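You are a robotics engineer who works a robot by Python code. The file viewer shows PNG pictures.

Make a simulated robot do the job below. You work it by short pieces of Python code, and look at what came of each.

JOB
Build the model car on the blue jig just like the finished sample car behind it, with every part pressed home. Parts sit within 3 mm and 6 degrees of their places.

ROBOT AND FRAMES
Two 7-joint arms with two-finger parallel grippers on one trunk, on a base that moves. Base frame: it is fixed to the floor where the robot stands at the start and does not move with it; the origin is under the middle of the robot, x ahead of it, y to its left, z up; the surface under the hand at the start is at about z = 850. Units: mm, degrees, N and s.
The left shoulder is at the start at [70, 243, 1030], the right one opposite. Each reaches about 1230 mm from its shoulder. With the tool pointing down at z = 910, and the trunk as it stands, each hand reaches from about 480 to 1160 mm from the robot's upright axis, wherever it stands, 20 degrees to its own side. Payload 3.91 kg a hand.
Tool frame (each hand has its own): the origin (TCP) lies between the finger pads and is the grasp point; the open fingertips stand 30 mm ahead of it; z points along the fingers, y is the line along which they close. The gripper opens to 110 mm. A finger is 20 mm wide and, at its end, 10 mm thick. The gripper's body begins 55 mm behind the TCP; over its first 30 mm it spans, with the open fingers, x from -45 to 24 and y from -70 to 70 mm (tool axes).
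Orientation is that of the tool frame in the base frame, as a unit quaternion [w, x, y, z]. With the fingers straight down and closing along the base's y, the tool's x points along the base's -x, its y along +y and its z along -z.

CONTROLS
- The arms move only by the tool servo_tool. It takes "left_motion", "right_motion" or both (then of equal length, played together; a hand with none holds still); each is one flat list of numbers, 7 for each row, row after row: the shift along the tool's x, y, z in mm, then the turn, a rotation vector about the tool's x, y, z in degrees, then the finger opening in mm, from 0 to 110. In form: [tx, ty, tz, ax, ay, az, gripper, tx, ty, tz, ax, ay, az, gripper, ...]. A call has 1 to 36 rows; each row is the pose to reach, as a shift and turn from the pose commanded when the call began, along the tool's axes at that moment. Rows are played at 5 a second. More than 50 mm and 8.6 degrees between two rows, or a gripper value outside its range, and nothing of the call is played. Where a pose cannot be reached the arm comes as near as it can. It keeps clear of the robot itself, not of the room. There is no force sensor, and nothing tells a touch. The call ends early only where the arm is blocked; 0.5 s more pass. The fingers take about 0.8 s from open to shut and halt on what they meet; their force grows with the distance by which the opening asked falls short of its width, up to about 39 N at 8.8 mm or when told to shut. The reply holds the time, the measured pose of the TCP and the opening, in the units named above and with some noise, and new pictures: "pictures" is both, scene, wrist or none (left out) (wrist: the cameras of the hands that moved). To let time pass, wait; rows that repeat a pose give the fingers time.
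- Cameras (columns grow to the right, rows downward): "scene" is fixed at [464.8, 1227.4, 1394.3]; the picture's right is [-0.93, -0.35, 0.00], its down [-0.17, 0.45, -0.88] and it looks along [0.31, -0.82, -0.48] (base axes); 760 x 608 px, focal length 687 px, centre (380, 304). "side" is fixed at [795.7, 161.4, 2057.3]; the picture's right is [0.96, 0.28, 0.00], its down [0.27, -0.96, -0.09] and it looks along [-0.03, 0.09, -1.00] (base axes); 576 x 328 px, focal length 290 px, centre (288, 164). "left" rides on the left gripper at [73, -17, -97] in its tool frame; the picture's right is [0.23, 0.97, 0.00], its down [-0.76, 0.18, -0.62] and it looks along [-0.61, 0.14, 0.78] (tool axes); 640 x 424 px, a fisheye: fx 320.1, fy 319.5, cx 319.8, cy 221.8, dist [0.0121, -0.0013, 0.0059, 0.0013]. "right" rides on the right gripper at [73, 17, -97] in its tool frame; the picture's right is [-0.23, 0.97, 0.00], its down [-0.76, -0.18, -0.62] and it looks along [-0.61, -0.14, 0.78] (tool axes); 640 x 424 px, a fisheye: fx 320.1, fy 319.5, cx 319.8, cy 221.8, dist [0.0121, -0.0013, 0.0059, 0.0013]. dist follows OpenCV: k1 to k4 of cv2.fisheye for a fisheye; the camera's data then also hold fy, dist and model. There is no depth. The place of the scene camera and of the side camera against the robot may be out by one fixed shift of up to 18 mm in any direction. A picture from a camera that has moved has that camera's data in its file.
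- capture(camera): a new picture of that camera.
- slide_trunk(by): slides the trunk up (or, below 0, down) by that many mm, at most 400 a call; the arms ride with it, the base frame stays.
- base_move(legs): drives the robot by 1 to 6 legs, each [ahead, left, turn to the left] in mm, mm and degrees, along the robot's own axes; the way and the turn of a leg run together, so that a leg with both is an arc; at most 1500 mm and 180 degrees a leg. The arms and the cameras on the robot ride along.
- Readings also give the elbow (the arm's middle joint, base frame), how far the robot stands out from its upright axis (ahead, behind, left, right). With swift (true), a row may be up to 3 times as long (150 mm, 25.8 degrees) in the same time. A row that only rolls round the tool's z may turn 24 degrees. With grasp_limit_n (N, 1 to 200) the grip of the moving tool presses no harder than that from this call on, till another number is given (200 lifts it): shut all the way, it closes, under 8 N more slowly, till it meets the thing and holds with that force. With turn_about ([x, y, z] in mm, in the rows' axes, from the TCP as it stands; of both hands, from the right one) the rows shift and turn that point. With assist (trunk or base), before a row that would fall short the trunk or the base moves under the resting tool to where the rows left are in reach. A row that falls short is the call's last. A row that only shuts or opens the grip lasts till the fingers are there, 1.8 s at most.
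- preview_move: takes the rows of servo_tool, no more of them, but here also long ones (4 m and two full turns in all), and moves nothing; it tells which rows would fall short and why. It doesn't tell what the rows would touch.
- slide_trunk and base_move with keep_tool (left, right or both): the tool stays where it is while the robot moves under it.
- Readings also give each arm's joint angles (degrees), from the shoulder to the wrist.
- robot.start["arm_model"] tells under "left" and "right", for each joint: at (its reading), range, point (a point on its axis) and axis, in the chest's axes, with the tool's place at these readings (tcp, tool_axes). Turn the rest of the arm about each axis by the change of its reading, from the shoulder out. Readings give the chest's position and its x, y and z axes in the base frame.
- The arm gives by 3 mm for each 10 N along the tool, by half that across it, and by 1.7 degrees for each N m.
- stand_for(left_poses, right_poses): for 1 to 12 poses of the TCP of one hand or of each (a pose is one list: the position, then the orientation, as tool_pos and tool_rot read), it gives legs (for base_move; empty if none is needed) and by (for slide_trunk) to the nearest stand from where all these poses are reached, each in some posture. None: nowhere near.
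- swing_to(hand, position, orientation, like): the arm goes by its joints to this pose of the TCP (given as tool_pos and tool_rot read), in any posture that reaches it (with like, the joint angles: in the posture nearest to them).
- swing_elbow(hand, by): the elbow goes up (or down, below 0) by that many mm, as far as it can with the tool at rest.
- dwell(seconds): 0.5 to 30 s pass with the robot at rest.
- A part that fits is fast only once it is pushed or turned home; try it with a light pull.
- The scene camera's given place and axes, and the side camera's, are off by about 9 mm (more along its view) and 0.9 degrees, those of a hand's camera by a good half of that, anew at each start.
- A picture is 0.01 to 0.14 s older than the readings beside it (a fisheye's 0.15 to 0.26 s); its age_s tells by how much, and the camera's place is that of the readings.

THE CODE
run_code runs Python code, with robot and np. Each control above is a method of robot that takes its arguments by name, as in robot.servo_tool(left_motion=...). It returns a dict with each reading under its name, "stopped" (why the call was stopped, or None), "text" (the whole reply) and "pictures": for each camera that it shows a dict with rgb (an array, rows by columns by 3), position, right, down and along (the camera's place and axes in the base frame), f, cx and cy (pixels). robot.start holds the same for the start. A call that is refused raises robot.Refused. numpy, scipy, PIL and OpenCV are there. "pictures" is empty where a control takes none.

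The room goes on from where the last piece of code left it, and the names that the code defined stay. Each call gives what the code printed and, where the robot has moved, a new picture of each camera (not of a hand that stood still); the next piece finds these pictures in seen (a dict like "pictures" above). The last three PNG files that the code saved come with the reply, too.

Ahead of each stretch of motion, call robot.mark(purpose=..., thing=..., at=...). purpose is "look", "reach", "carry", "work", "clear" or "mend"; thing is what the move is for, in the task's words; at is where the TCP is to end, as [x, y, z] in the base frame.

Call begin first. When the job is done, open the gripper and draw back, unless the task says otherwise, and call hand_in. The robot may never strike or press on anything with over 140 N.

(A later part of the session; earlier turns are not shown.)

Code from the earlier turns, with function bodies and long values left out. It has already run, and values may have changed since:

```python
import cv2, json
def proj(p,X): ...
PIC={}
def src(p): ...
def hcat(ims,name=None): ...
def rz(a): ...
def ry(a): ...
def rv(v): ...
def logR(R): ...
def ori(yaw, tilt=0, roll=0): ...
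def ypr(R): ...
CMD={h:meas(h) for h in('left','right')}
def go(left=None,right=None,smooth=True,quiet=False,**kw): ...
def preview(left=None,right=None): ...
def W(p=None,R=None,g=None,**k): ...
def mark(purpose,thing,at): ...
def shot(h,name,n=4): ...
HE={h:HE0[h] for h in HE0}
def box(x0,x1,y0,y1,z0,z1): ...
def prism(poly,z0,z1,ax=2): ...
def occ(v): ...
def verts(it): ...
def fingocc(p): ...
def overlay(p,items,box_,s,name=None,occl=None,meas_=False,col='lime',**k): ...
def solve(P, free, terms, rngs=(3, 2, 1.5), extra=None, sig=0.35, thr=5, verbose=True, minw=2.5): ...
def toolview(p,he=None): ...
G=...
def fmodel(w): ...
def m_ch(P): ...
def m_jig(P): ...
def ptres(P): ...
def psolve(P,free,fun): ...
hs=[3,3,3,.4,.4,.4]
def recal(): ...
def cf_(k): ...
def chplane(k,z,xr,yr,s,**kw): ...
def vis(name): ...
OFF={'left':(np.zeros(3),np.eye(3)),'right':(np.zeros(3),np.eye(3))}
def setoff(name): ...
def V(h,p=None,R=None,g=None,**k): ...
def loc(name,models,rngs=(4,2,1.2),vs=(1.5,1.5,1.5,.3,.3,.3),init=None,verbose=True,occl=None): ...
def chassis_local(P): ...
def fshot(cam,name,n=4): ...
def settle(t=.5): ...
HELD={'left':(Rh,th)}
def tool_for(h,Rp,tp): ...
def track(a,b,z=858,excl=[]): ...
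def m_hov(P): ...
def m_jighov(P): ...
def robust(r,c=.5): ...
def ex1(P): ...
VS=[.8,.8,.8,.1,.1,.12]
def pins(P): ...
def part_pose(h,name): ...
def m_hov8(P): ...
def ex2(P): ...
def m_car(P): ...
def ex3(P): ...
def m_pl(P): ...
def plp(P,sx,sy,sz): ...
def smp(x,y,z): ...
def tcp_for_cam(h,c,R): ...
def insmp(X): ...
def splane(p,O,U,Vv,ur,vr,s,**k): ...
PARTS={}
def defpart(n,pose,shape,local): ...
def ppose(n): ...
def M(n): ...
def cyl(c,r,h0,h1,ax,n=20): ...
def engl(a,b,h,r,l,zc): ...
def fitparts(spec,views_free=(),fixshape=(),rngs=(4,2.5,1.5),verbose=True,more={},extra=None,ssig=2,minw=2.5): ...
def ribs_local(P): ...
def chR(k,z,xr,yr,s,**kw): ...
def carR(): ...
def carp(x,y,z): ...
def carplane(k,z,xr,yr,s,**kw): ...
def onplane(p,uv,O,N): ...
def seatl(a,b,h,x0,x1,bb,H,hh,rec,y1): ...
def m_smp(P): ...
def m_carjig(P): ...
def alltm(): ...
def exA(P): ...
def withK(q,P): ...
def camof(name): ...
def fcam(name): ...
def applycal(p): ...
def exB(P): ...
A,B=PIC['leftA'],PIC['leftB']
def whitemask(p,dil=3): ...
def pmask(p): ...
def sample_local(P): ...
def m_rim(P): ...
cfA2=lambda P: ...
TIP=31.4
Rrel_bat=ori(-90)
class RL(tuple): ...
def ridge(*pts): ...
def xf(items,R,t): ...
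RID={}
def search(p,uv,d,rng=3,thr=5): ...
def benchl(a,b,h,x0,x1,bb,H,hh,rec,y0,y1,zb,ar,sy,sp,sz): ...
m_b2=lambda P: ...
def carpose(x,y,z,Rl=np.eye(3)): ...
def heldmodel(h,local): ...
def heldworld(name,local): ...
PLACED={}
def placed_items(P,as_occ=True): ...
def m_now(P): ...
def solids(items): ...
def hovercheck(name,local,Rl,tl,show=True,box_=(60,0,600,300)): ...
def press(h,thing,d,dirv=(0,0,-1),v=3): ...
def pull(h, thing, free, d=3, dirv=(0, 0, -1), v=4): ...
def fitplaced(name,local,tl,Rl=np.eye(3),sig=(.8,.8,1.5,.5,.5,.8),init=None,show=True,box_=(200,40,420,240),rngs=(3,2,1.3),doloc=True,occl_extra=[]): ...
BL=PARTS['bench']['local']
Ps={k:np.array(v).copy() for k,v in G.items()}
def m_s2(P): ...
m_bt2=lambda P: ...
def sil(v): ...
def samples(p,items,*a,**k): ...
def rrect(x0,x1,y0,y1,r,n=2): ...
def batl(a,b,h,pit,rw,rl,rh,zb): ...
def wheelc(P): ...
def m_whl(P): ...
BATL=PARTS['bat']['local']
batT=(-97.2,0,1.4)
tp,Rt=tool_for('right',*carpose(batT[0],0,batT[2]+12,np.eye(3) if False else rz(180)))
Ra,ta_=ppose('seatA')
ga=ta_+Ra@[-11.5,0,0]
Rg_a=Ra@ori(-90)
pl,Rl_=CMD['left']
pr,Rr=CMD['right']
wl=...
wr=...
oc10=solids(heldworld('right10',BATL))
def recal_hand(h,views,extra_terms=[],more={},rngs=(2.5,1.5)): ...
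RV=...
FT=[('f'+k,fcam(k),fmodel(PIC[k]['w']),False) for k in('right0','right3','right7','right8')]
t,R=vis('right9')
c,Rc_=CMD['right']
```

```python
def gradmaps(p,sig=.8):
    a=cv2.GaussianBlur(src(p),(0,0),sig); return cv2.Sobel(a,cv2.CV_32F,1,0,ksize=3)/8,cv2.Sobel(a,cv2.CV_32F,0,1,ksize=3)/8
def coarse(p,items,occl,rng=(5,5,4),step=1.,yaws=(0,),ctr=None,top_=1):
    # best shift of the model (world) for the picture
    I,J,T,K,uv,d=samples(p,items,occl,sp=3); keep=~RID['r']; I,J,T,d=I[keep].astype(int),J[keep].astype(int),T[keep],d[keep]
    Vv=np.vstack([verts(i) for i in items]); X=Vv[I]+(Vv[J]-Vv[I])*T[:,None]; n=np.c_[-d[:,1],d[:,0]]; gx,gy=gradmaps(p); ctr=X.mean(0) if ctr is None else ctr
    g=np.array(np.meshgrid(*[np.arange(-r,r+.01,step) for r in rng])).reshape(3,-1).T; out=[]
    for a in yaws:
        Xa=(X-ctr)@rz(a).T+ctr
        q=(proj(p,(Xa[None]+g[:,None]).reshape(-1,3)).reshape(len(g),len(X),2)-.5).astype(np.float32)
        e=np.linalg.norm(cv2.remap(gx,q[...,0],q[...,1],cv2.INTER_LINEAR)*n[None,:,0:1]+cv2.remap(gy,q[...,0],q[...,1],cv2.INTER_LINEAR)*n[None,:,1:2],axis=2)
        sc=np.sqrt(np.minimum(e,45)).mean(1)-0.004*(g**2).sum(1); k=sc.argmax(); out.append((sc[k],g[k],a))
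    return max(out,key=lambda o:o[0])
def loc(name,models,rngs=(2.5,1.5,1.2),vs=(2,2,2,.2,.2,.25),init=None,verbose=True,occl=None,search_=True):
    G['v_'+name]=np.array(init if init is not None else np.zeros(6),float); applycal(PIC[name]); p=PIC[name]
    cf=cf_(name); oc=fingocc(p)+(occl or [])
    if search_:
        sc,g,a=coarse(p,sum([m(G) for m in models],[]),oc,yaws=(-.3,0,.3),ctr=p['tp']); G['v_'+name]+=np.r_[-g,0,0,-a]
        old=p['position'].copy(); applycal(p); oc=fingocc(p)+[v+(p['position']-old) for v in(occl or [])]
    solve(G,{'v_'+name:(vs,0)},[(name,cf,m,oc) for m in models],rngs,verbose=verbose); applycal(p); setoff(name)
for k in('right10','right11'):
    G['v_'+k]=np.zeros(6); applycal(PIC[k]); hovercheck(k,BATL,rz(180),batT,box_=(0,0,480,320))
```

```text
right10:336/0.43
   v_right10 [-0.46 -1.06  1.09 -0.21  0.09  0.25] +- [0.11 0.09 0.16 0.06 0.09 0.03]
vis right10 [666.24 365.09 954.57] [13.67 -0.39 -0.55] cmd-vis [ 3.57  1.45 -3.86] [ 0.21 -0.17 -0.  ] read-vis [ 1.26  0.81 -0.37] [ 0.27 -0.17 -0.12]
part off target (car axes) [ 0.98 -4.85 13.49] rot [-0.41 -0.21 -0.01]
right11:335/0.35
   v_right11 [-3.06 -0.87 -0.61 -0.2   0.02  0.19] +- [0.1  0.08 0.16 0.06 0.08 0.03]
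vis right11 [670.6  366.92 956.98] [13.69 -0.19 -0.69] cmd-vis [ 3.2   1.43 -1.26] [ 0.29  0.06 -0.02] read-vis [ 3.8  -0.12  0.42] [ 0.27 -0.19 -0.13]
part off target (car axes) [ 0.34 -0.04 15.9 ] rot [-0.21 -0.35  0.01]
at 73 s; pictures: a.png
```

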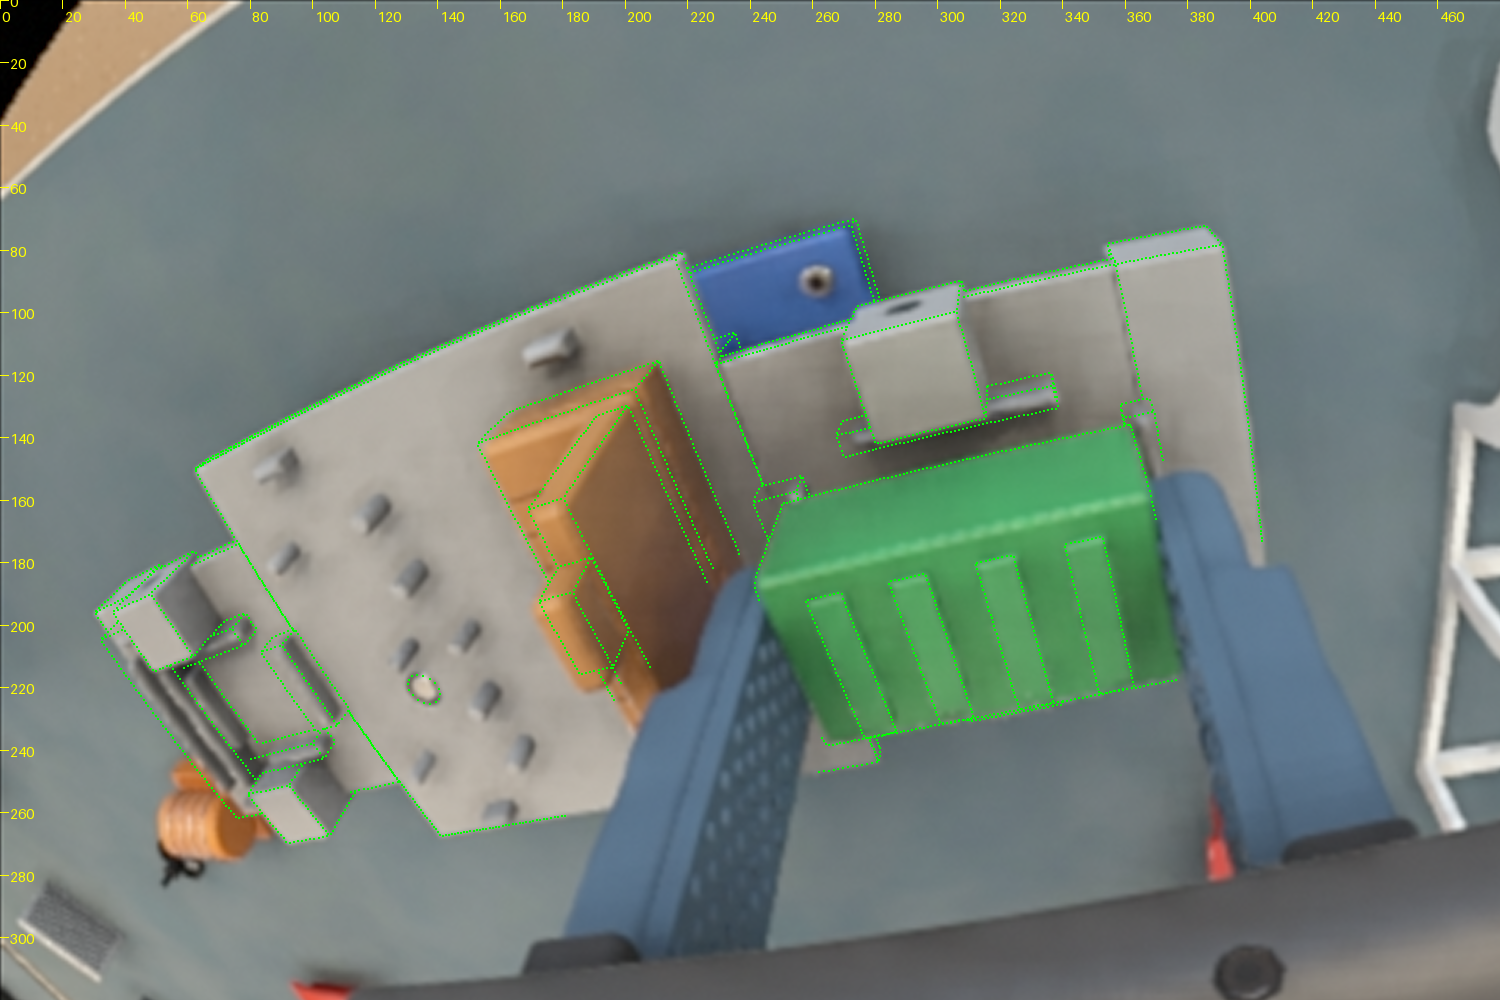

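```python
NSH=[100]
def nshot(h,n=3):
    NSH[0]+=1; k='%s%d'%(h,NSH[0]); shot(h,k,n); return k
def check(h,local,Rl,tl,box_=(60,0,600,300),show=True):
    settle(); k=nshot(h); hovercheck(k,local,Rl,tl,show=show,box_=box_); return k
tp,Rt=tool_for('right',*carpose(*batT,rz(180)))
mark('carry','battery',tp)
go(right=[V('right',tp+[0,0,8],Rt,v=4),V('right',tp,Rt,v=3)])
k=check('right',BATL,rz(180),batT,show=False)
```

```text
right [671.9 368.  940.8] [13.55 -0.14 -0.21] w 54.8 | err [-1.78 -0.42  0.98] [-0.21  0.13 -0.1 ] | q [105.  -7. -92.  93. -76.  86. -94.]
right101:404/0.44
   v_right101 [-1.42 -1.09 -0.7  -0.21  0.18  0.3 ] +- [0.08 0.06 0.14 0.05 0.08 0.03]
vis right101 [671.03 367.67 941.2 ] [13.62 -0.33 -0.31] cmd-vis [ 2.65  0.75 -1.38] [ 0.35 -0.29  0.03] read-vis [ 0.97  0.43 -0.4 ] [ 0.14 -0.16 -0.07]
part off target (car axes) [-0.55  0.45  0.11] rot [-0.35  0.03 -0.05]
at 75 s; pictures: scene, right, side
```

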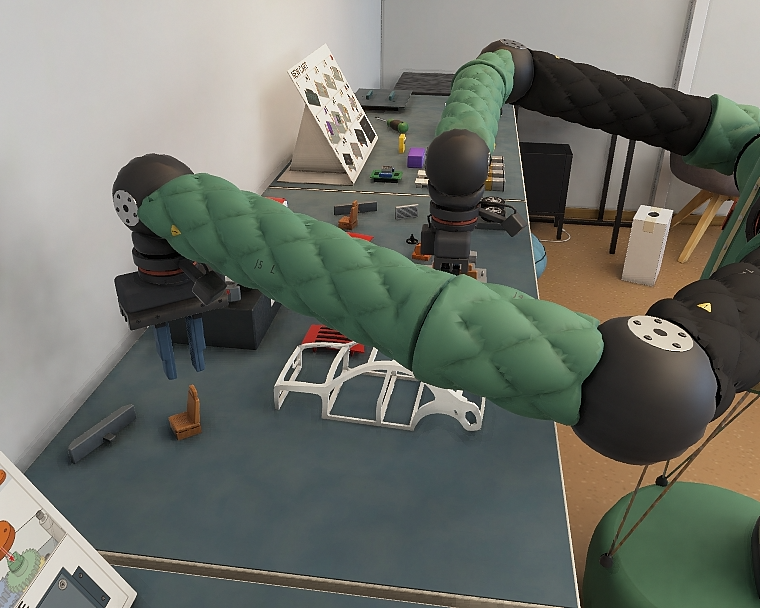

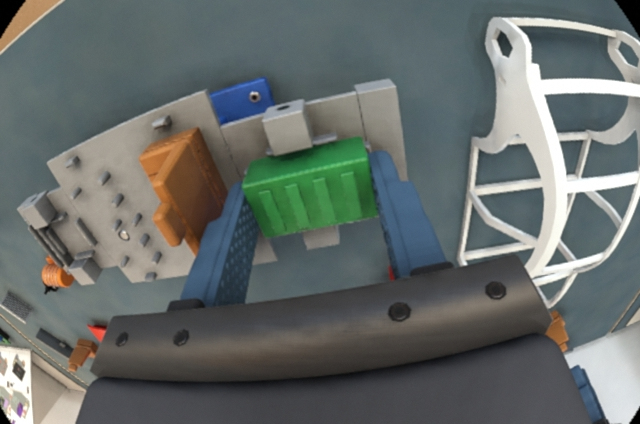

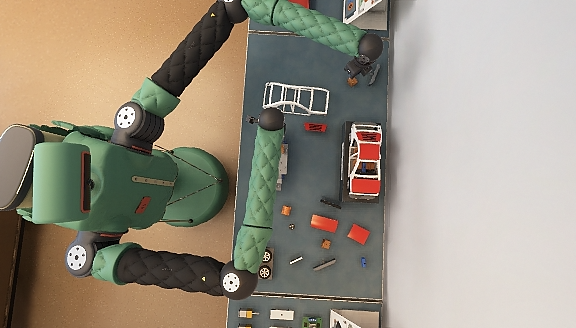

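```python
mark('work','battery',tp)
c=CMD['right'][0].copy()
go(right=[W(c-[0,0,6],v=2.5)],quiet=True); k=check('right',BATL,rz(180),batT,show=False)
go(right=[W(c+[0,0,2.5],v=3.5)],quiet=True); k=check('right',BATL,rz(180),batT,box_=(0,0,480,320))
```

```text
right102:409/0.42
   v_right102 [-3.04 -1.9  -0.47 -0.22  0.15  0.26] +- [0.07 0.06 0.13 0.05 0.08 0.03]
vis right102 [670.92 367.48 940.6 ] [13.67 -0.15 -0.29] cmd-vis [ 2.76  0.94 -6.78] [ 0.29 -0.12 -0.01] read-vis [2.18 0.02 0.7 ] [ 0.21 -0.09 -0.23]
part off target (car axes) [-0.4   0.43 -0.48] rot [-0.17  0.05 -0.01]
right103:398/0.40
   v_right103 [-2.2  -1.24 -0.6  -0.17  0.14  0.08] +- [0.08 0.06 0.14 0.06 0.08 0.03]
vis right103 [670.19 367.48 943.65] [13.67 -0.32 -0.32] cmd-vis [ 3.49  0.94 -1.33] [ 0.35 -0.29 -0.01] read-vis [ 1.61  0.62 -0.25] [ 0.27 -0.25 -0.23]
part off target (car axes) [-0.56 -0.41  2.56] rot [-0.35  0.03 -0.01]
at 78 s; pictures: scene, side, a.png
```

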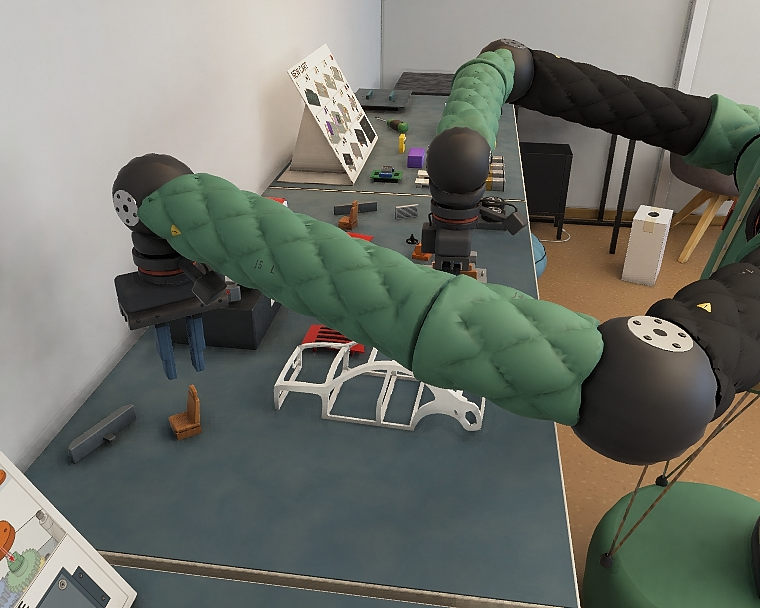

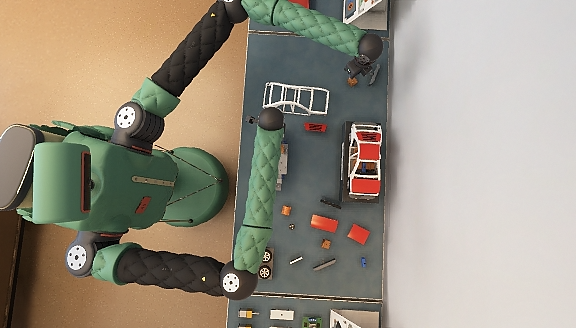

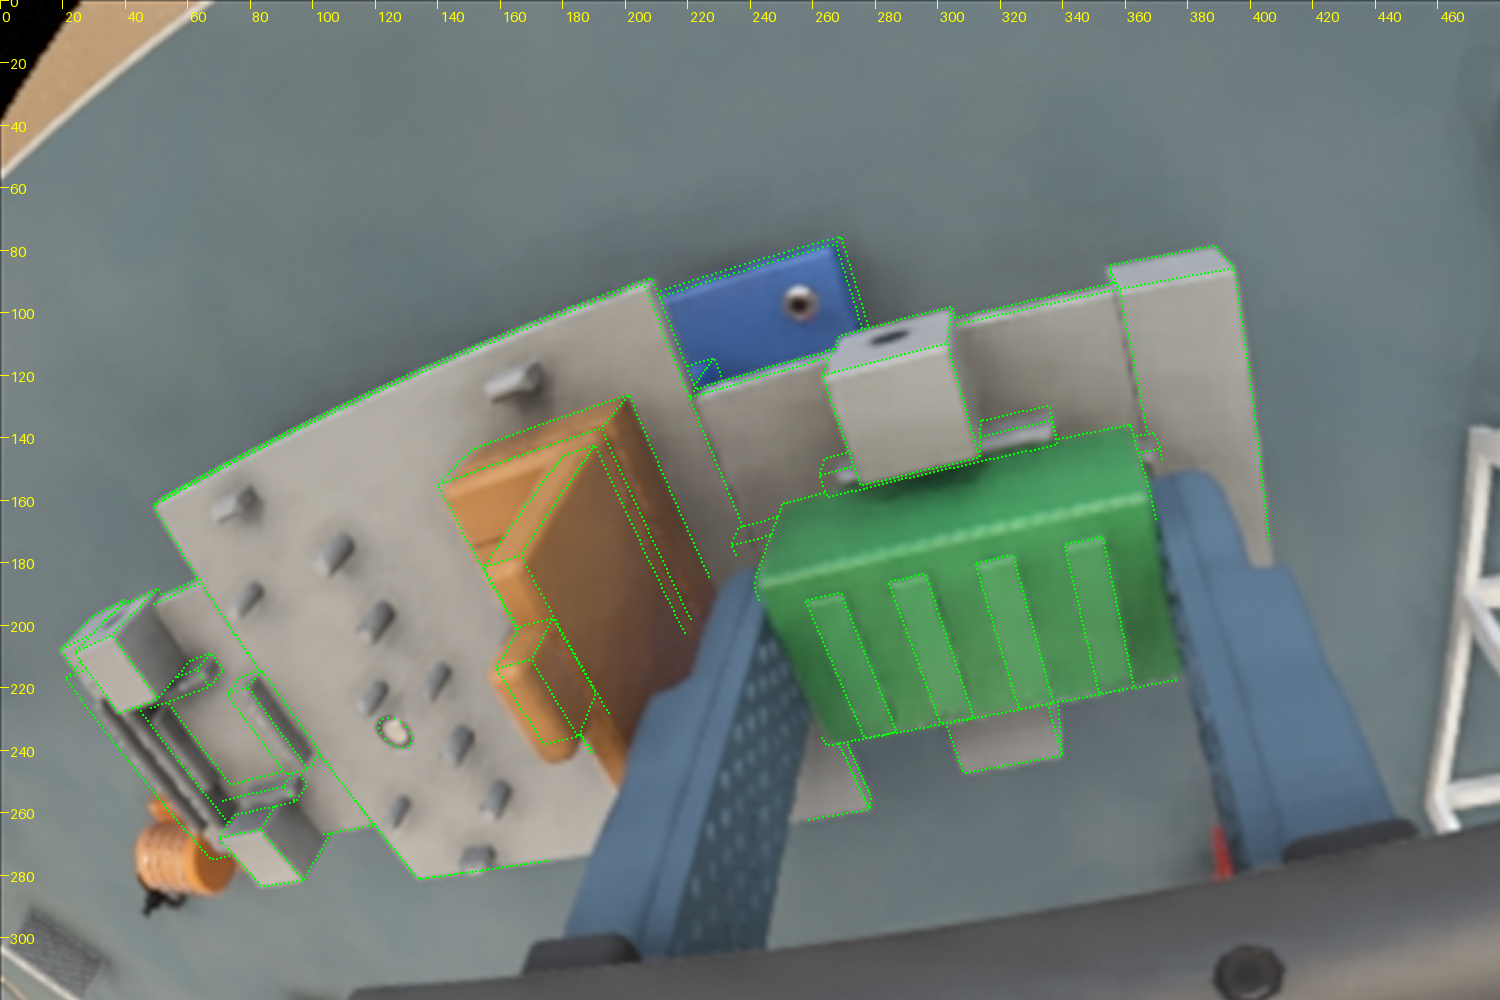

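```python
mark('work','battery',tp)
c2=c+carR()@[.3,0,0]
go(right=[W(c2,v=2.5),W(c2-[0,0,10.3],v=3)],quiet=True); k=check('right',BATL,rz(180),batT,show=False)
go(right=[W(c2+[0,0,1.8],v=4)],quiet=True); k=check('right',BATL,rz(180),batT,box_=(0,0,480,320))
```

```text
right104:401/0.42
   v_right104 [-1.56 -2.32 -1.82 -0.21  0.19  0.23] +- [0.07 0.06 0.13 0.05 0.07 0.03]
vis right104 [670.67 367.47 940.61] [13.7  -0.15 -0.25] cmd-vis [  3.08   0.66 -11.09] [ 0.25 -0.13 -0.04] read-vis [2.73 0.03 0.69] [ 0.17 -0.1  -0.14]
part off target (car axes) [-0.48  0.18 -0.47] rot [-0.17  0.09  0.02]
right105:393/0.42
   v_right105 [-3.65 -1.81  0.24 -0.28  0.21  0.1 ] +- [0.08 0.06 0.14 0.06 0.08 0.03]
vis right105 [670.83 367.65 942.74] [13.67 -0.28 -0.34] cmd-vis [ 2.93  0.48 -1.13] [ 0.36 -0.24 -0.01] read-vis [ 2.17  0.75 -0.34] [ 0.02 -0.01 -0.23]
part off target (car axes) [-0.56  0.28  1.66] rot [-0.31  0.01 -0.01]
at 82 s; pictures: scene, side, a.png
```

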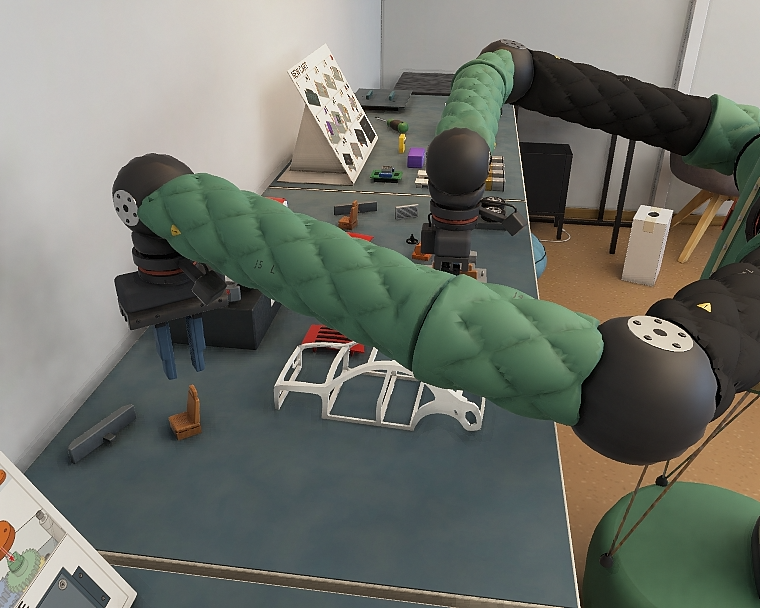

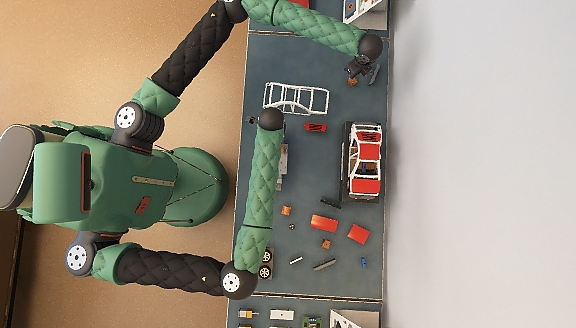

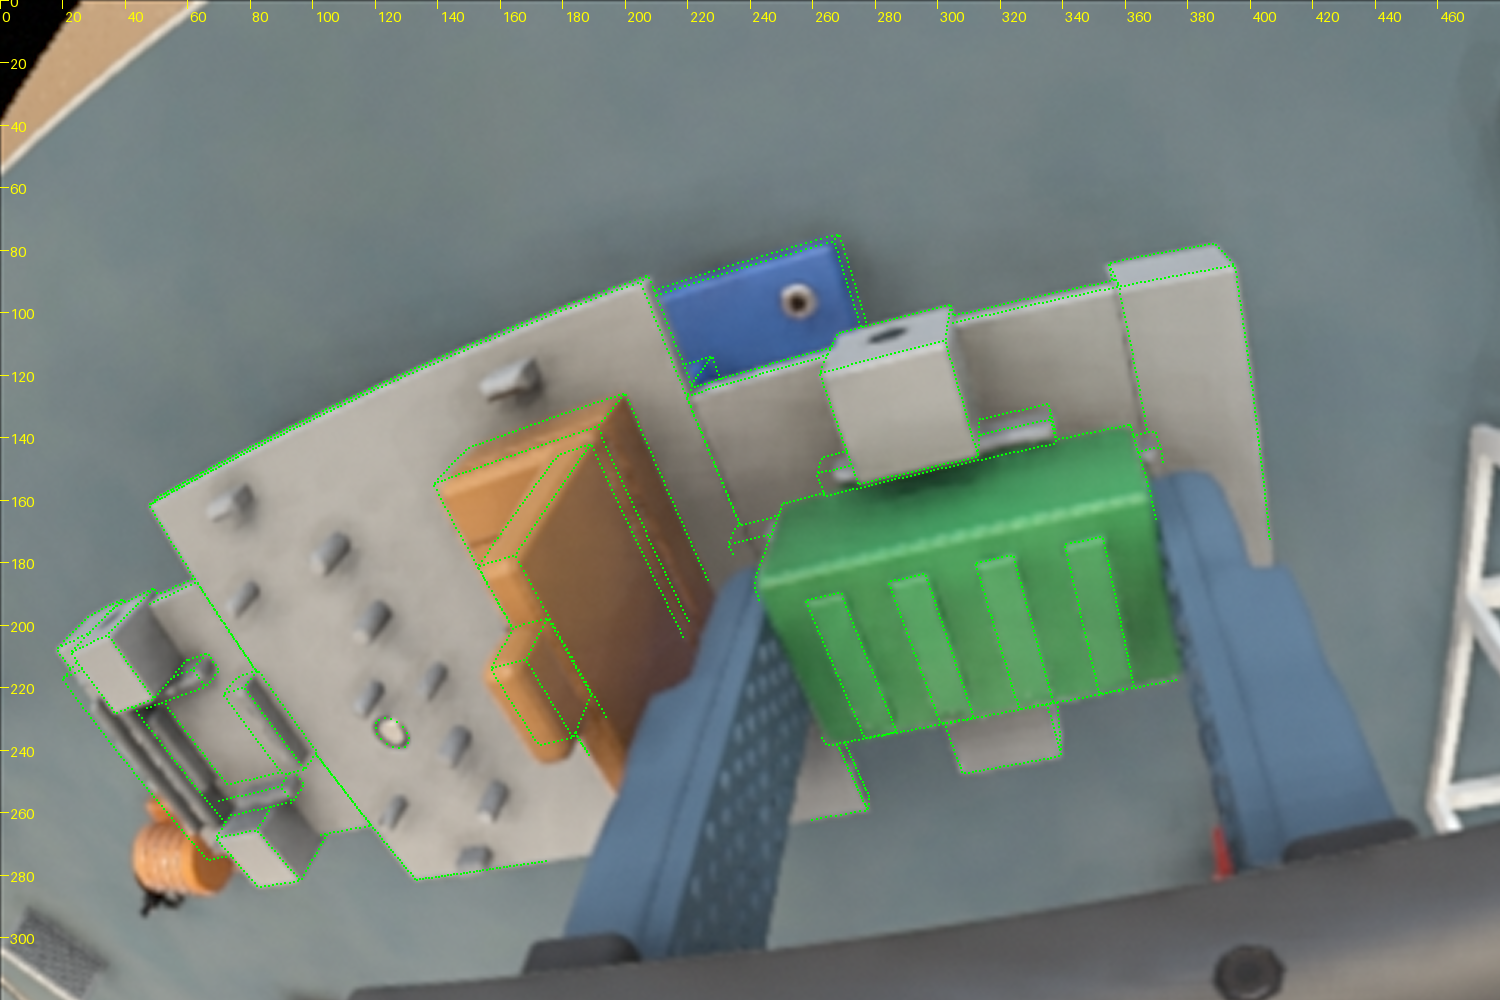

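```python
def seatl(a,b,h,x0,x1,bb,H,hh,rec,y1,ar,sp,sz):
    r2=rec*(hh-h)/(H-h)
    s=[box(-ar,a,-b,b,0.3,h),prism([(x0,h),(x1,h),(x1-rec,H),(x0-rec,H)],-bb,bb,1),prism([(x0-rec+.2,H),(x1-rec-.2,H),(x1-r2-.2,hh),(x0-r2+.2,hh)],-y1,y1,1)]
    return s+[ridge((-3,i*sp,max(sz,h+.1)),(12.5,i*sp,max(sz,h+.1))) for i in(-1,0,1)]
defpart('seatA',G['seatA'],[15.7,15.7,13.5,-14,-8,14.5,46,55,2.5,7.5,15.2,7.02,14.8],seatl)
SL=PARTS['seatA']['local']
PARTS['seatB']=dict(local=SL,m=lambda P:xf(SL(P),rz(P['seatB'][2]),np.r_[P['seatB'][:2],P['tz']]),sk='seatA_s')
def snap_part(n,k,rng=(5,5,0),yaws=(-2,-1,0,1,2)):
    sc,g,a=coarse(PIC[k],M(n)(G),fingocc(PIC[k]),rng,.5,yaws,np.r_[G[n][:2],850]); G[n]=G[n]+[g[0],g[1],a]; print('snap',n,g,a)
snap_part('seatA','left25')
solve(G,{'seatA':3,'seatA_s':([.01,1,.3,1,1,1,1,1,1,1,1,.1,.2],G['seatA_s'].copy()),'v_left25':(VS,0)} if G.setdefault('v_left25',np.zeros(6)) is not None else 0,[(k,cf_(k),M('seatA'),True) for k in('left0','left1','scene1','left25')],rngs=(2.5,1.5)); recal()
hcat([overlay(PIC[k],M('seatA')(G),None,700,gamma=.75) for k in('left25','scene1')],'a.png')
```

```text
snap seatA [ 0.5 -1.   0. ] -1
left0:38/0.21 left1:37/0.29 scene1:81/0.64 left25:152/0.28
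   seatA [917.05 688.24  52.42] +- [0.23 0.22 0.36]
   seatA_s [ 15.7   16.11  13.58 -14.49  -7.54  15.02  46.89  55.48   2.34   7.59  15.49   7.01  14.84] +- [0.01 0.11 0.2  0.27 0.2  0.56 0.82 0.55 0.19 0.29 0.29 0.08 0.17]
   v_left25 [-1.93 -0.82 -0.61 -0.03  0.03  0.  ] +- [0.33 0.27 0.69 0.1  0.1  0.12]
at 82 s; pictures: a.png
```

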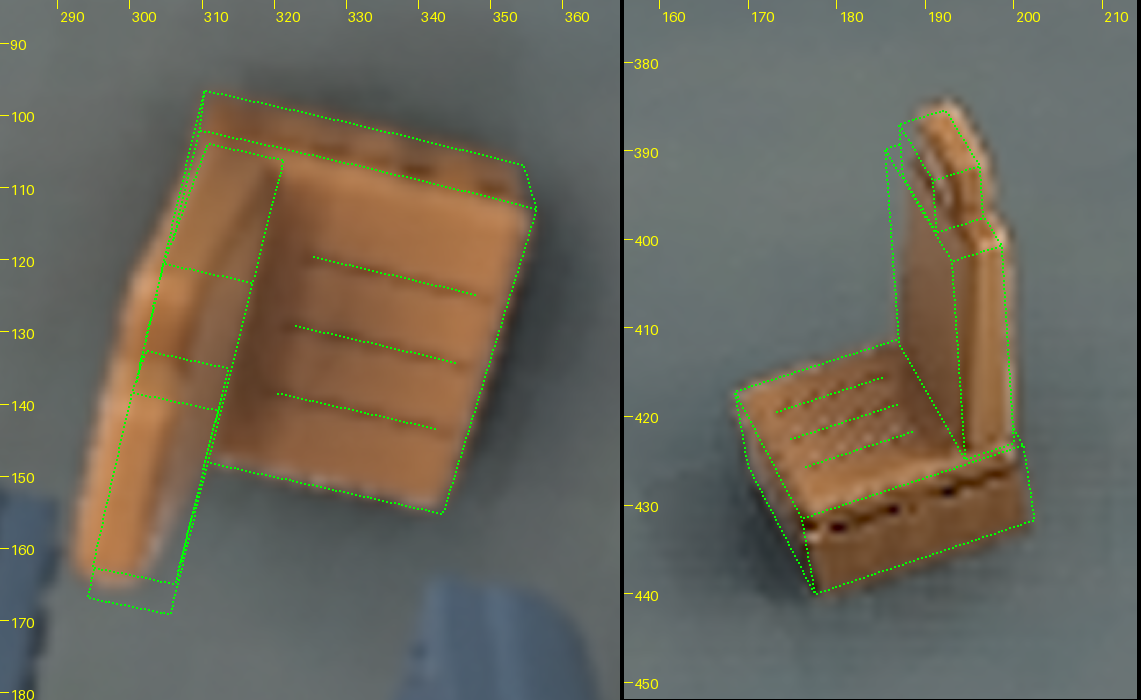

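```python
G['seatA_s'][8]=4.; G['seatA_s'][4]=-8; G['seatA_s'][5]=14.3
solve(G,{'seatA':3,'seatA_s':([.01,1,.3,1,1,1,1,1,1,1,1,.1,.2],G['seatA_s'].copy()),'v_left25':(VS,0)},[(k,cf_(k),M('seatA'),True) for k in('left0','left1','scene1','left25')],rngs=(2,1.3)); recal(); setoff('left25')
Ra,ta_=ppose('seatA'); grel_s=np.array([-11,0,19+TIP]); ga=ta_+Ra@grel_s; Rg_a=Ra@ori(-90)
mark('work','battery',tp)
go(left=[V('left',ga+[0,0,40],Rg_a,24,v=14),V('left',ga,Rg_a,22,v=10)],right=[W(c2-[0,0,4],v=2)]); settle(); ks0=nshot('left')
mark('reach','front seat',ga)
go(left=[W(g=0)],right=[W(c2-[0,0,.3],g=62,n=1)],smooth=False); settle(); ks1=nshot('left'); kb=nshot('right')
PLACED['bat']=(BATL,rz(180),(-97.5,0,.9)); sv=PLACED.pop('bat'); fitplaced(kb,BATL,(-97.2,0,.9),rz(180),sig=(.8,.8,.3,.3,.3,.8),show=False); PLACED['bat']=sv
hcat([overlay(PIC[k],M('seatA')(G),(255,110,385,270),5,gamma=.75) for k in(ks0,ks1)],'a.png')
```

```text
left0:45/0.25 left1:37/0.29 scene1:90/0.59 left25:139/0.26
   seatA [916.99 688.21  52.75] +- [0.21 0.19 0.35]
   seatA_s [ 15.7   16.09  13.67 -14.11  -7.67  13.87  45.82  55.99   4.79   7.79  15.41   6.99  14.91] +- [0.01 0.11 0.2  0.27 0.2  0.22 0.42 0.56 0.21 0.33 0.31 0.08 0.17]
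   v_left25 [-1.94 -0.82 -0.55 -0.04  0.05  0.01] +- [0.32 0.26 0.68 0.1  0.1  0.12]
vis left25 [908.87 683.54 965.42] [-37.45  -0.05  -0.07] cmd-vis [ 3.45 -2.72 -1.62] [ 0.02 -0.08 -0.18] read-vis [ 3.83 -0.84  0.88] [ 0.09 -0.23 -0.  ]
left [913.2 677.3 900.7] [-37.45   0.03   0.25] w 22.5 | err [-0.58  0.57  2.53] [ 0.16 -0.1  -0.01] | q [102.  70. -98.  83.  93. -93. -25.]
right [672.7 367.  940.3] [13.67 -0.01 -0.11] w 54.8 | err [-1.05 -1.13  4.48] [-0.08  0.03  0.01] | q [105.  -7. -92.  93. -76.  86. -94.]
left [912.3 679.  903.9] [-37.45   0.1    0.76] w 6.2 | err [-1.48  2.27  5.73] [ 0.52 -0.47 -0.01] | q [102.  70. -98.  83.  93. -93. -25.]
right [671.9 367.8 941.2] [13.67 -0.03 -0.23] w 61.8 | err [-1.85 -0.33  1.68] [-0.19  0.02  0.01] | q [105.  -7. -92.  93. -76.  86. -94.]
right108:405/0.42
   v_right108 [-2.65 -1.64 -0.32 -0.14  0.14  0.2 ] +- [0.08 0.06 0.13 0.05 0.08 0.03]
vis right108 [669.75 367.05 941.13] [13.71 -0.25 -0.31] cmd-vis [ 4.    1.07 -1.61] [ 0.33 -0.22 -0.05] read-vis [2.15 0.75 0.17] [ 0.13 -0.2  -0.04]
right108:245/0.34
   fp [-0.11 -0.09 -0.22 -0.3   0.03 -0.14] +- [0.1  0.16 0.16 0.23 0.21 0.19]
at 86 s; pictures: scene, right, left, side, a.png
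```

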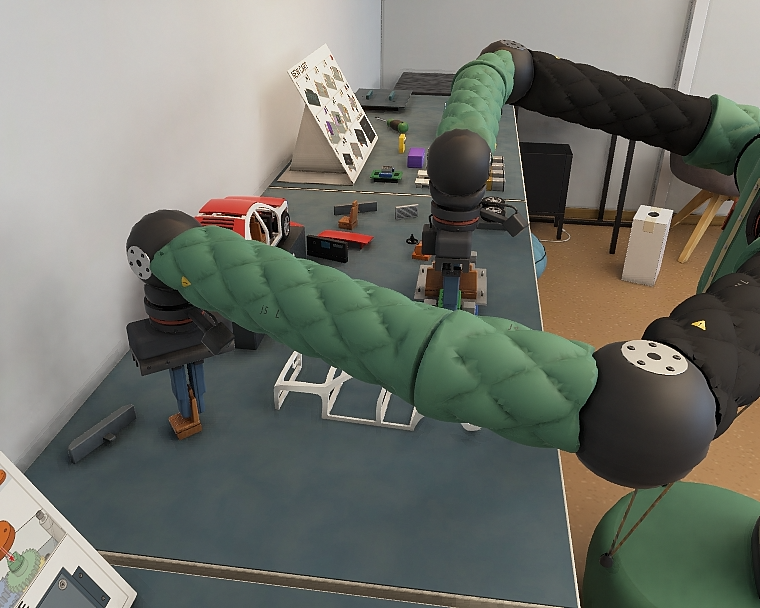

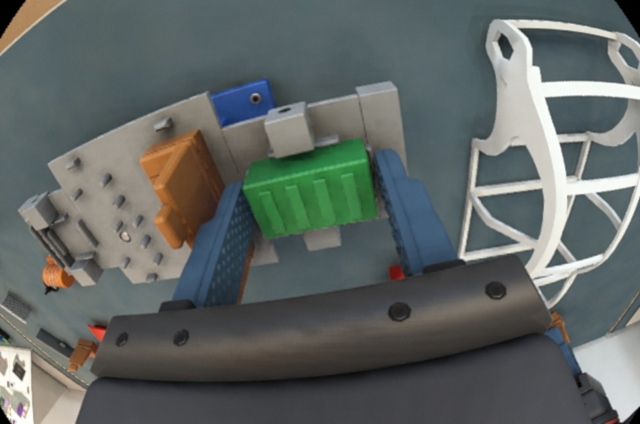

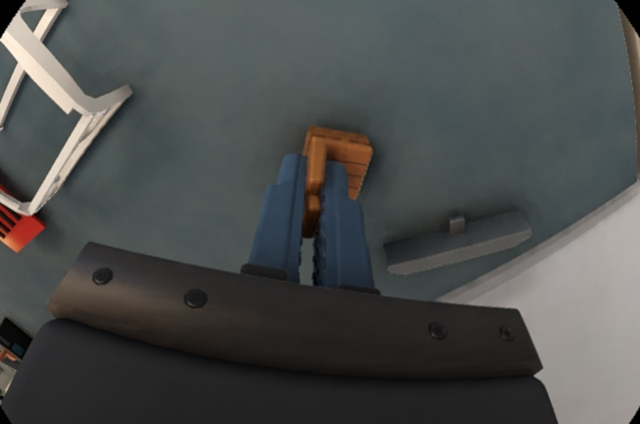

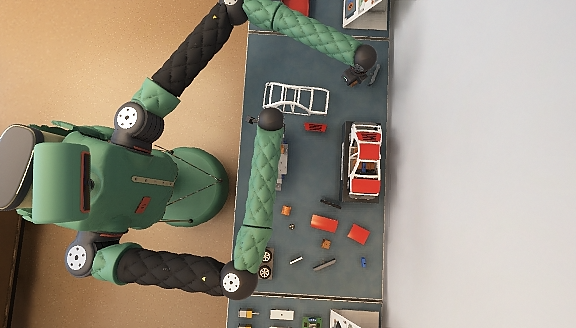

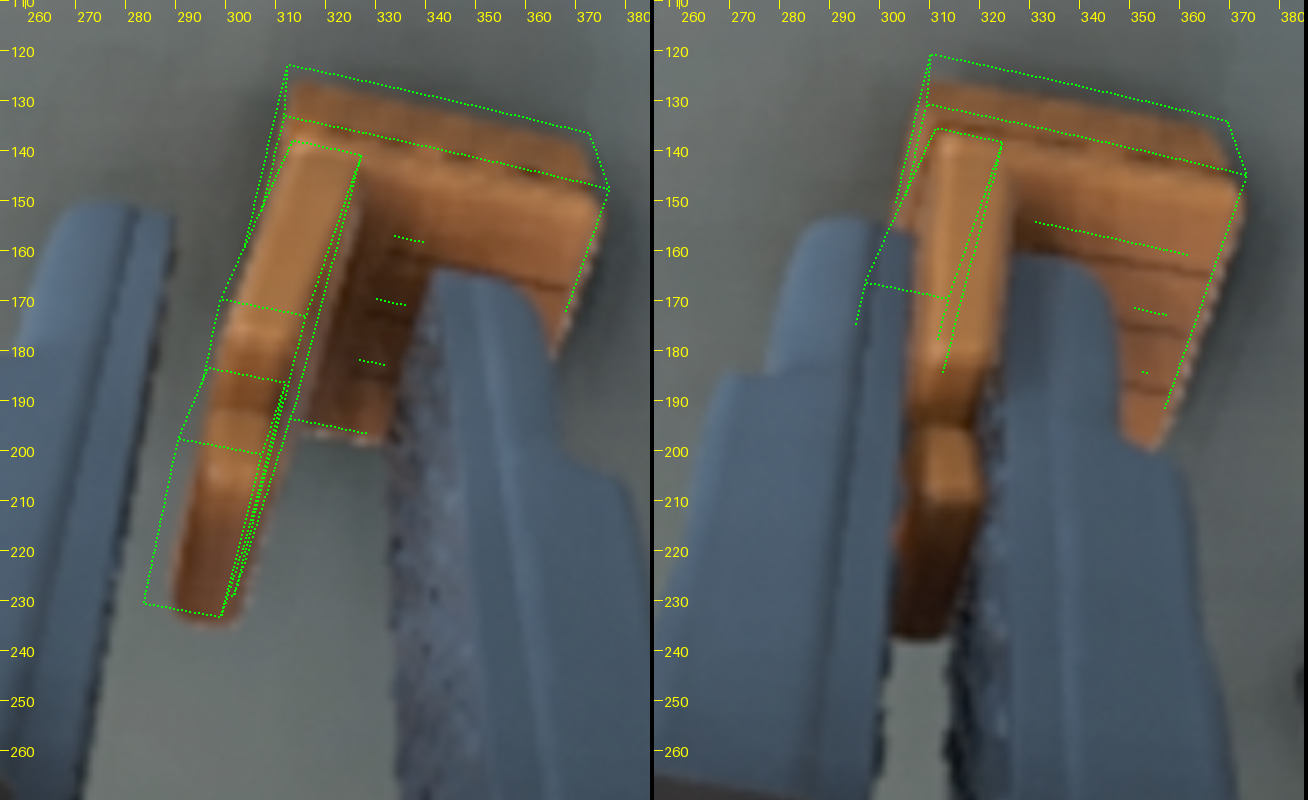

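```python
G['dz']=np.array([1.2]); G['so']=np.array([-37.0,10.8,46,21.4,24.3,-57.1])
def sample_local(P):
    bx,sx,dx,cx,sy,wy=P['so']; I=np.eye(3); z=P['dz'][0]
    s=chassis_local(P)[:9]+xf(BL(P),I,np.array([bx,0,1.5]))+xf(PARTS['dash']['local'](P),I,np.array([dx,0,z]))+xf(PARTS['con']['local'](P),I,np.array([cx,0,z]))
    for g in(-1,1): s+=xf(SL(P),I,np.array([sx,g*sy,z]))
    s+=xf(BATL(P),I,np.array([-97.3,0,.7]))+[occ(box(-17.7,-11.8,-50,50,0,6))]
    return s
G['smp']=Ps['smp'].copy()
G['v_'+ks0]=G['v_left25'].copy(); applycal(PIC[ks0])
sc,g,a=coarse(PIC[ks0],M('seatA')(G),fingocc(PIC[ks0]),(4,4,0),.5); G['v_'+ks0][:3]-=g; print(g)
G['seatA_s'][8]=4.2
fr={'seatA':3,'seatA_s':([.01,1,.3,1,1,1,1,1,1,1,1,.05,.3],G['seatA_s'].copy()),'v_left25':(VS,0),'v_'+ks0:([1.5,1.5,1,.1,.1,.12],0),'smp':[2,2,2,.1],'so':([.1,2,.3,.3,.2,.1],G['so'].copy()),'v_leftA':(VS,0),'v_leftB':(VS,0),'dash_s':1,'con_s':1,'dz':(.3,1.2)}
solve(G,fr,[(k,cf_(k),M('seatA'),True) for k in('left0','left1','scene1','left25',ks0)]+[('A',cf_('leftA'),m_smp,True),('B',cf_('leftB'),m_smp,True)],rngs=(2.5,1.5,1.2)); recal()
hcat([overlay(PIC[ks0],M('seatA')(G),(275,110,385,245),6,gamma=.75),overlay(A,m_smp(G),(270,0,380,90),7,gamma=.6)],'a.png')
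overlay(B,m_smp(G),(330,40,520,210),6,'b.png',gamma=.6)
```

```text
[-1. -1.  0.]
left0:41/0.23 left1:36/0.24 scene1:91/0.52 left25:133/0.27 left106:121/0.37 A:391/0.45 B:306/0.25
   seatA [916.96 688.26  52.81] +- [0.18 0.17 0.27]
   seatA_s [ 15.7   16.06  13.74 -14.55  -7.82  14.23  46.21  55.37   4.14   7.6   15.5    7.01  15.24] +- [0.01 0.07 0.15 0.14 0.12 0.11 0.25 0.23 0.11 0.14 0.22 0.04 0.16]
   v_left25 [-1.99 -0.84 -0.39 -0.04  0.05  0.01] +- [0.3  0.25 0.61 0.09 0.09 0.12]
   v_left106 [-1.12  0.3  -0.52  0.01  0.01  0.01] +- [0.29 0.21 0.5  0.1  0.09 0.12]
   smp [1035.45  351.99  937.61  -76.71] +- [0.56 0.59 0.61 0.07]
   so [-37.11  10.68  45.94  21.38  24.17 -57.1 ] +- [0.08 0.16 0.15 0.29 0.07 0.1 ]
   v_leftA [-0.35  0.55 -0.49  0.12  0.08 -0.03] +- [0.56 0.57 0.6  0.08 0.08 0.09]
   v_leftB [ 0.43 -0.34  0.5  -0.01 -0.05  0.06] +- [0.56 0.58 0.61 0.09 0.09 0.09]
   dash_s [ 4.99 40.64 35.91] +- [0.08 0.65 0.34]
   con_s [17.62  5.87 17.99] +- [0.36 0.1  0.24]
   dz [1.29] +- [0.17]
at 86 s; pictures: a.png, b.png
```

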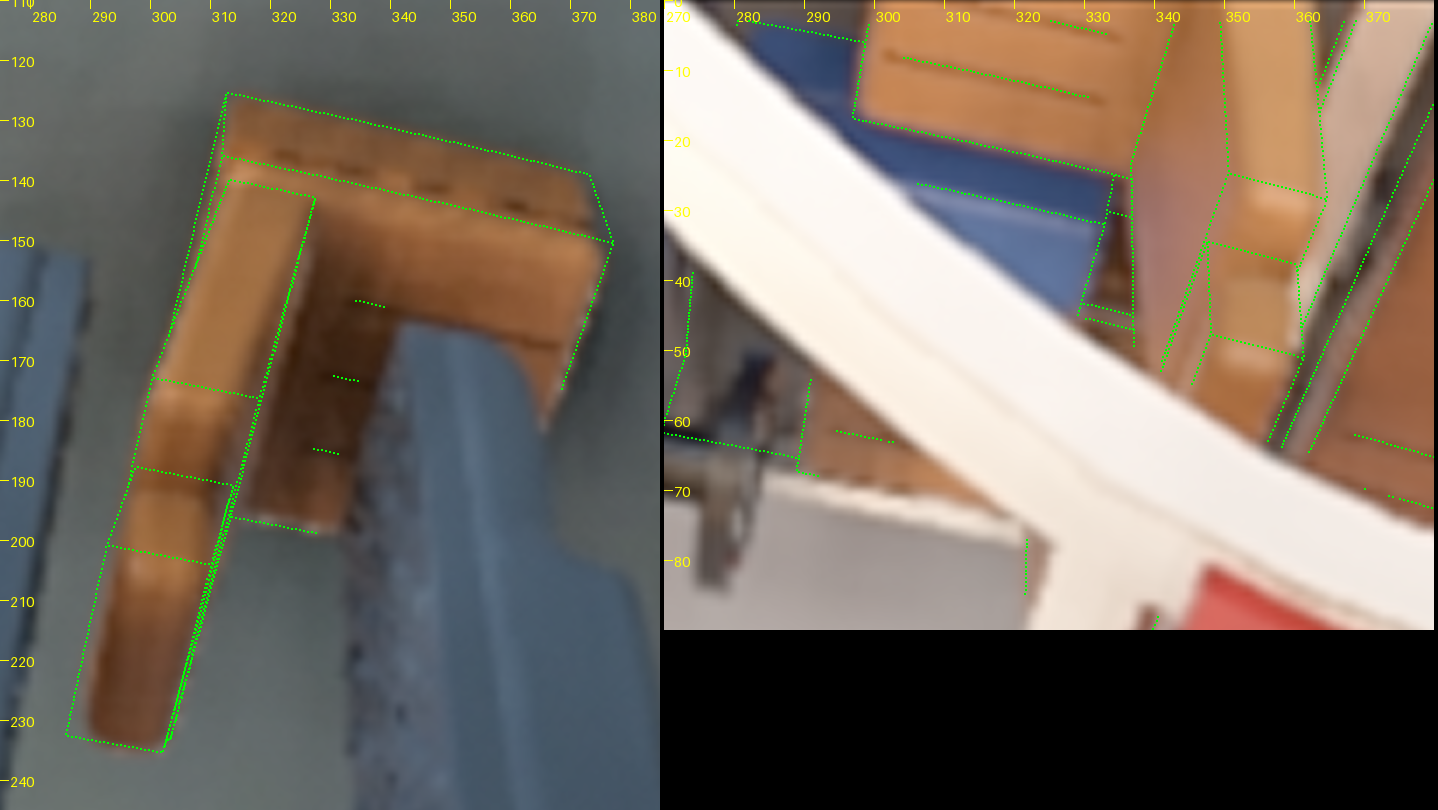

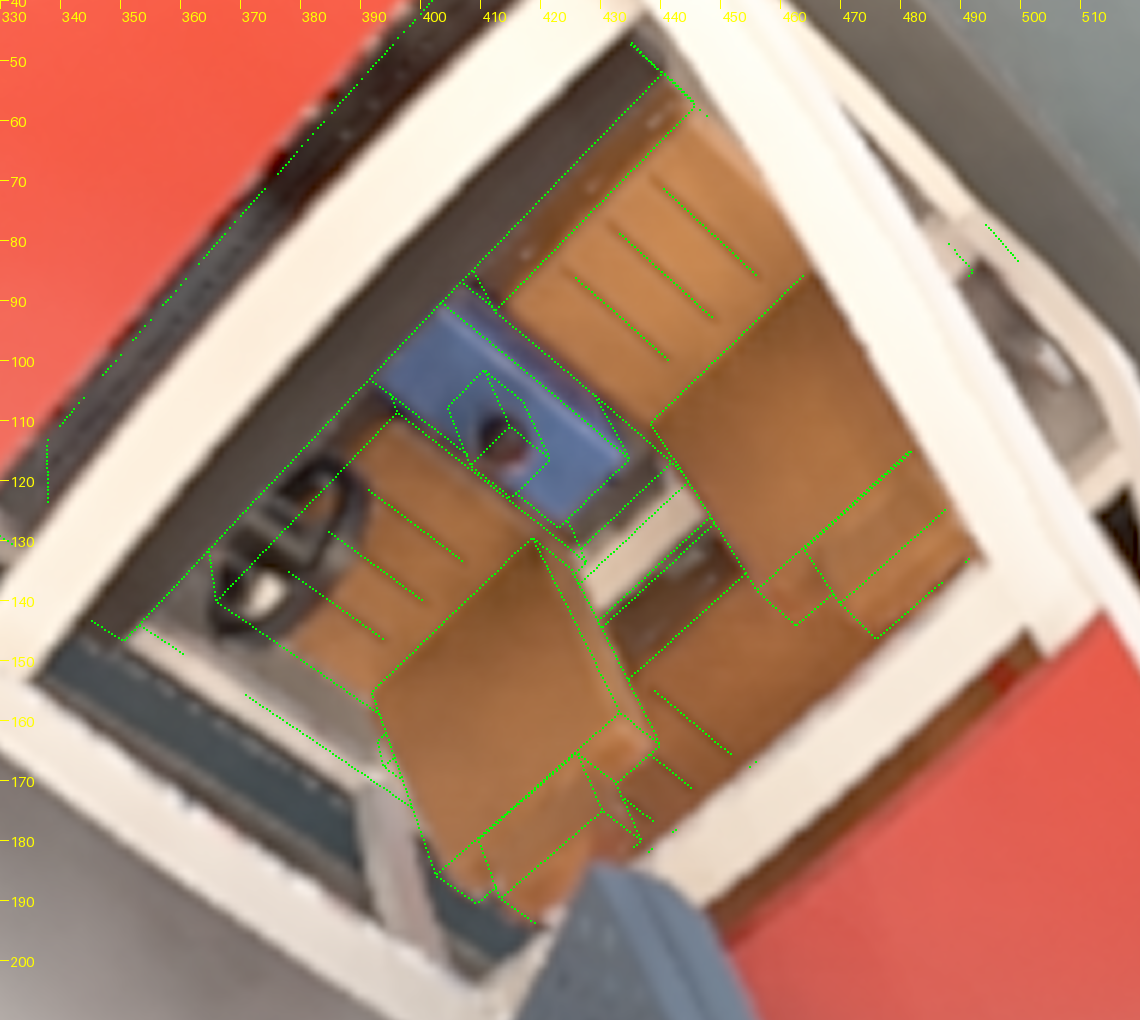

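```python
def refit_held(name,local,sig=(2,1,1.5,3,.5,.7),rngs=(3,2,1.3),show=None,search_=True):
    h=PIC[name]['cam']; R0,t0=HELD[h]; q=toolview(PIC[name])
    if search_:
        sc,g,a=coarse(q,xf(local(G),R0,t0),fingocc(q),(3,2,0),.5); t1=t0+g
    else: t1=t0
    G['h']=np.r_[t1-t0,0,0,0]
    def mf(P): return xf(local(P),rv(P['h'][3:])@R0,t0+P['h'][:3])
    solve(G,{'h':(sig,0)},[(name,lambda P:q,mf,True)],rngs)
    HELD[h]=(rv(G['h'][3:])@R0,t0+G['h'][:3]); print('held',HELD[h][1])
    if show: return overlay(q,mf(G),show,700,gamma=.7)
t,R=vis(ks0); R0=R.T@rz(G['seatA'][2]); t0=R.T@(np.r_[G['seatA'][:2],G['tz']]-t)
piv=np.array([-11.2,0,14]); Rp=R0@ry(7.3); t1=t0+R0@piv-Rp@piv; t1[1]+=-(t1+Rp@piv)[1]; HELD['left']=(Rp,t1); print(t0,t1)
refit_held(ks1,SL,show=(270,110,385,250)).save('a.png')
print(logR(R0.T@HELD['left'][0]))
seatT=lambda g:(10.7,g*24.2,1.3)
OFF['left']=(np.array([1.,0,-1.4]),np.eye(3)); OFF['right']=(np.array([-.5,0,-1.2]),np.eye(3))
x,y,z=seatT(-1); tp,Rt=tool_for('left',*carpose(x,y,z+20)); print(tp,ypr(Rt))
Re,te=ppose('eng'); ENGL=PARTS['eng']['local']; Rg_e=Re@ori(-90); ge=te+[0,0,11.5+TIP]
pl,Rl_=CMD['left']; pr,Rr=CMD['right']
wl=[W(pl+[0,0,40],v=16),W([905,660,1020],rz(-12)@Rl_,v=30),W([850,480,1040],ori(-100),v=36),W([780,320,1040],ori(-148),v=36),V('left',tp+[0,0,50],Rt,v=30),V('left',tp,Rt,v=16)]
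wr=[W(pr+[0,0,25],v=14),W(pr+[0,0,75],v=28),W([750,190,1016],ori(7)),V('right',ge+[0,5,85],Rg_e,50),V('right',ge+[0,0,50],Rg_e,48,v=18)]
mark('carry','front seat',tp-[0,0,20])
go(left=wl,right=wr); settle(); kl=nshot('left'); ke=nshot('right')
refit_held(kl,SL,sig=(1,.5,.7,2,.3,.5),search_=False)
hovercheck(kl,SL,np.eye(3),seatT(-1),box_=(100,20,600,300))
```

```text
[ 0.73 11.33 50.5 ] [ 0.72  9.29 51.8 ]
left107:117/0.40
   h [-0.35  0.05  0.39 -0.6  -0.32 -0.1 ] +- [0.24 0.15 0.56 0.22 0.38 0.32]
held [ 0.37  9.33 52.19]
[-0.33  6.7   0.08]
[669.78 271.4  972.2 ] [-166.55   -0.34    6.89]
left [670.8 273.  972.6] [-166.51   -0.44    6.98] w 6.2 | err [0.02 1.6  1.8 ] [-0.06 -0.13  0.05] | q [ 105.   68.  -88.  134.  105.  -90. -100.]
right [803.8  85.9 943.4] [1.72 0.   0.23] w 48.6 | err [ 0.28 -1.24  2.31] [ 0.23  0.   -0.05] | q [104.  22. -94. 106. -78.  88. -98.]
left109:121/0.67
   h [-0.3  -0.13  0.74  0.33 -0.19  0.31] +- [0.21 0.13 0.48 0.22 0.27 0.3 ]
held [ 0.07  9.2  52.94]
left109:560/0.29
   v_left109 [ 0.19 -0.43 -0.52  0.07 -0.04  0.12] +- [0.11 0.1  0.06 0.05 0.08 0.03]
vis left109 [671.38 272.22 972.48] [-166.47   -0.54    6.75] cmd-vis [-0.61 -0.82 -1.67] [-0.19  0.16 -0.08] read-vis [-0.68  0.78  0.32] [-0.26  0.15 -0.04]
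part off target (car axes) [-0.59  1.66 19.48] rot [ 0.05  0.48 -0.24]
at 92 s; pictures: scene, right, left, side, a.png
```

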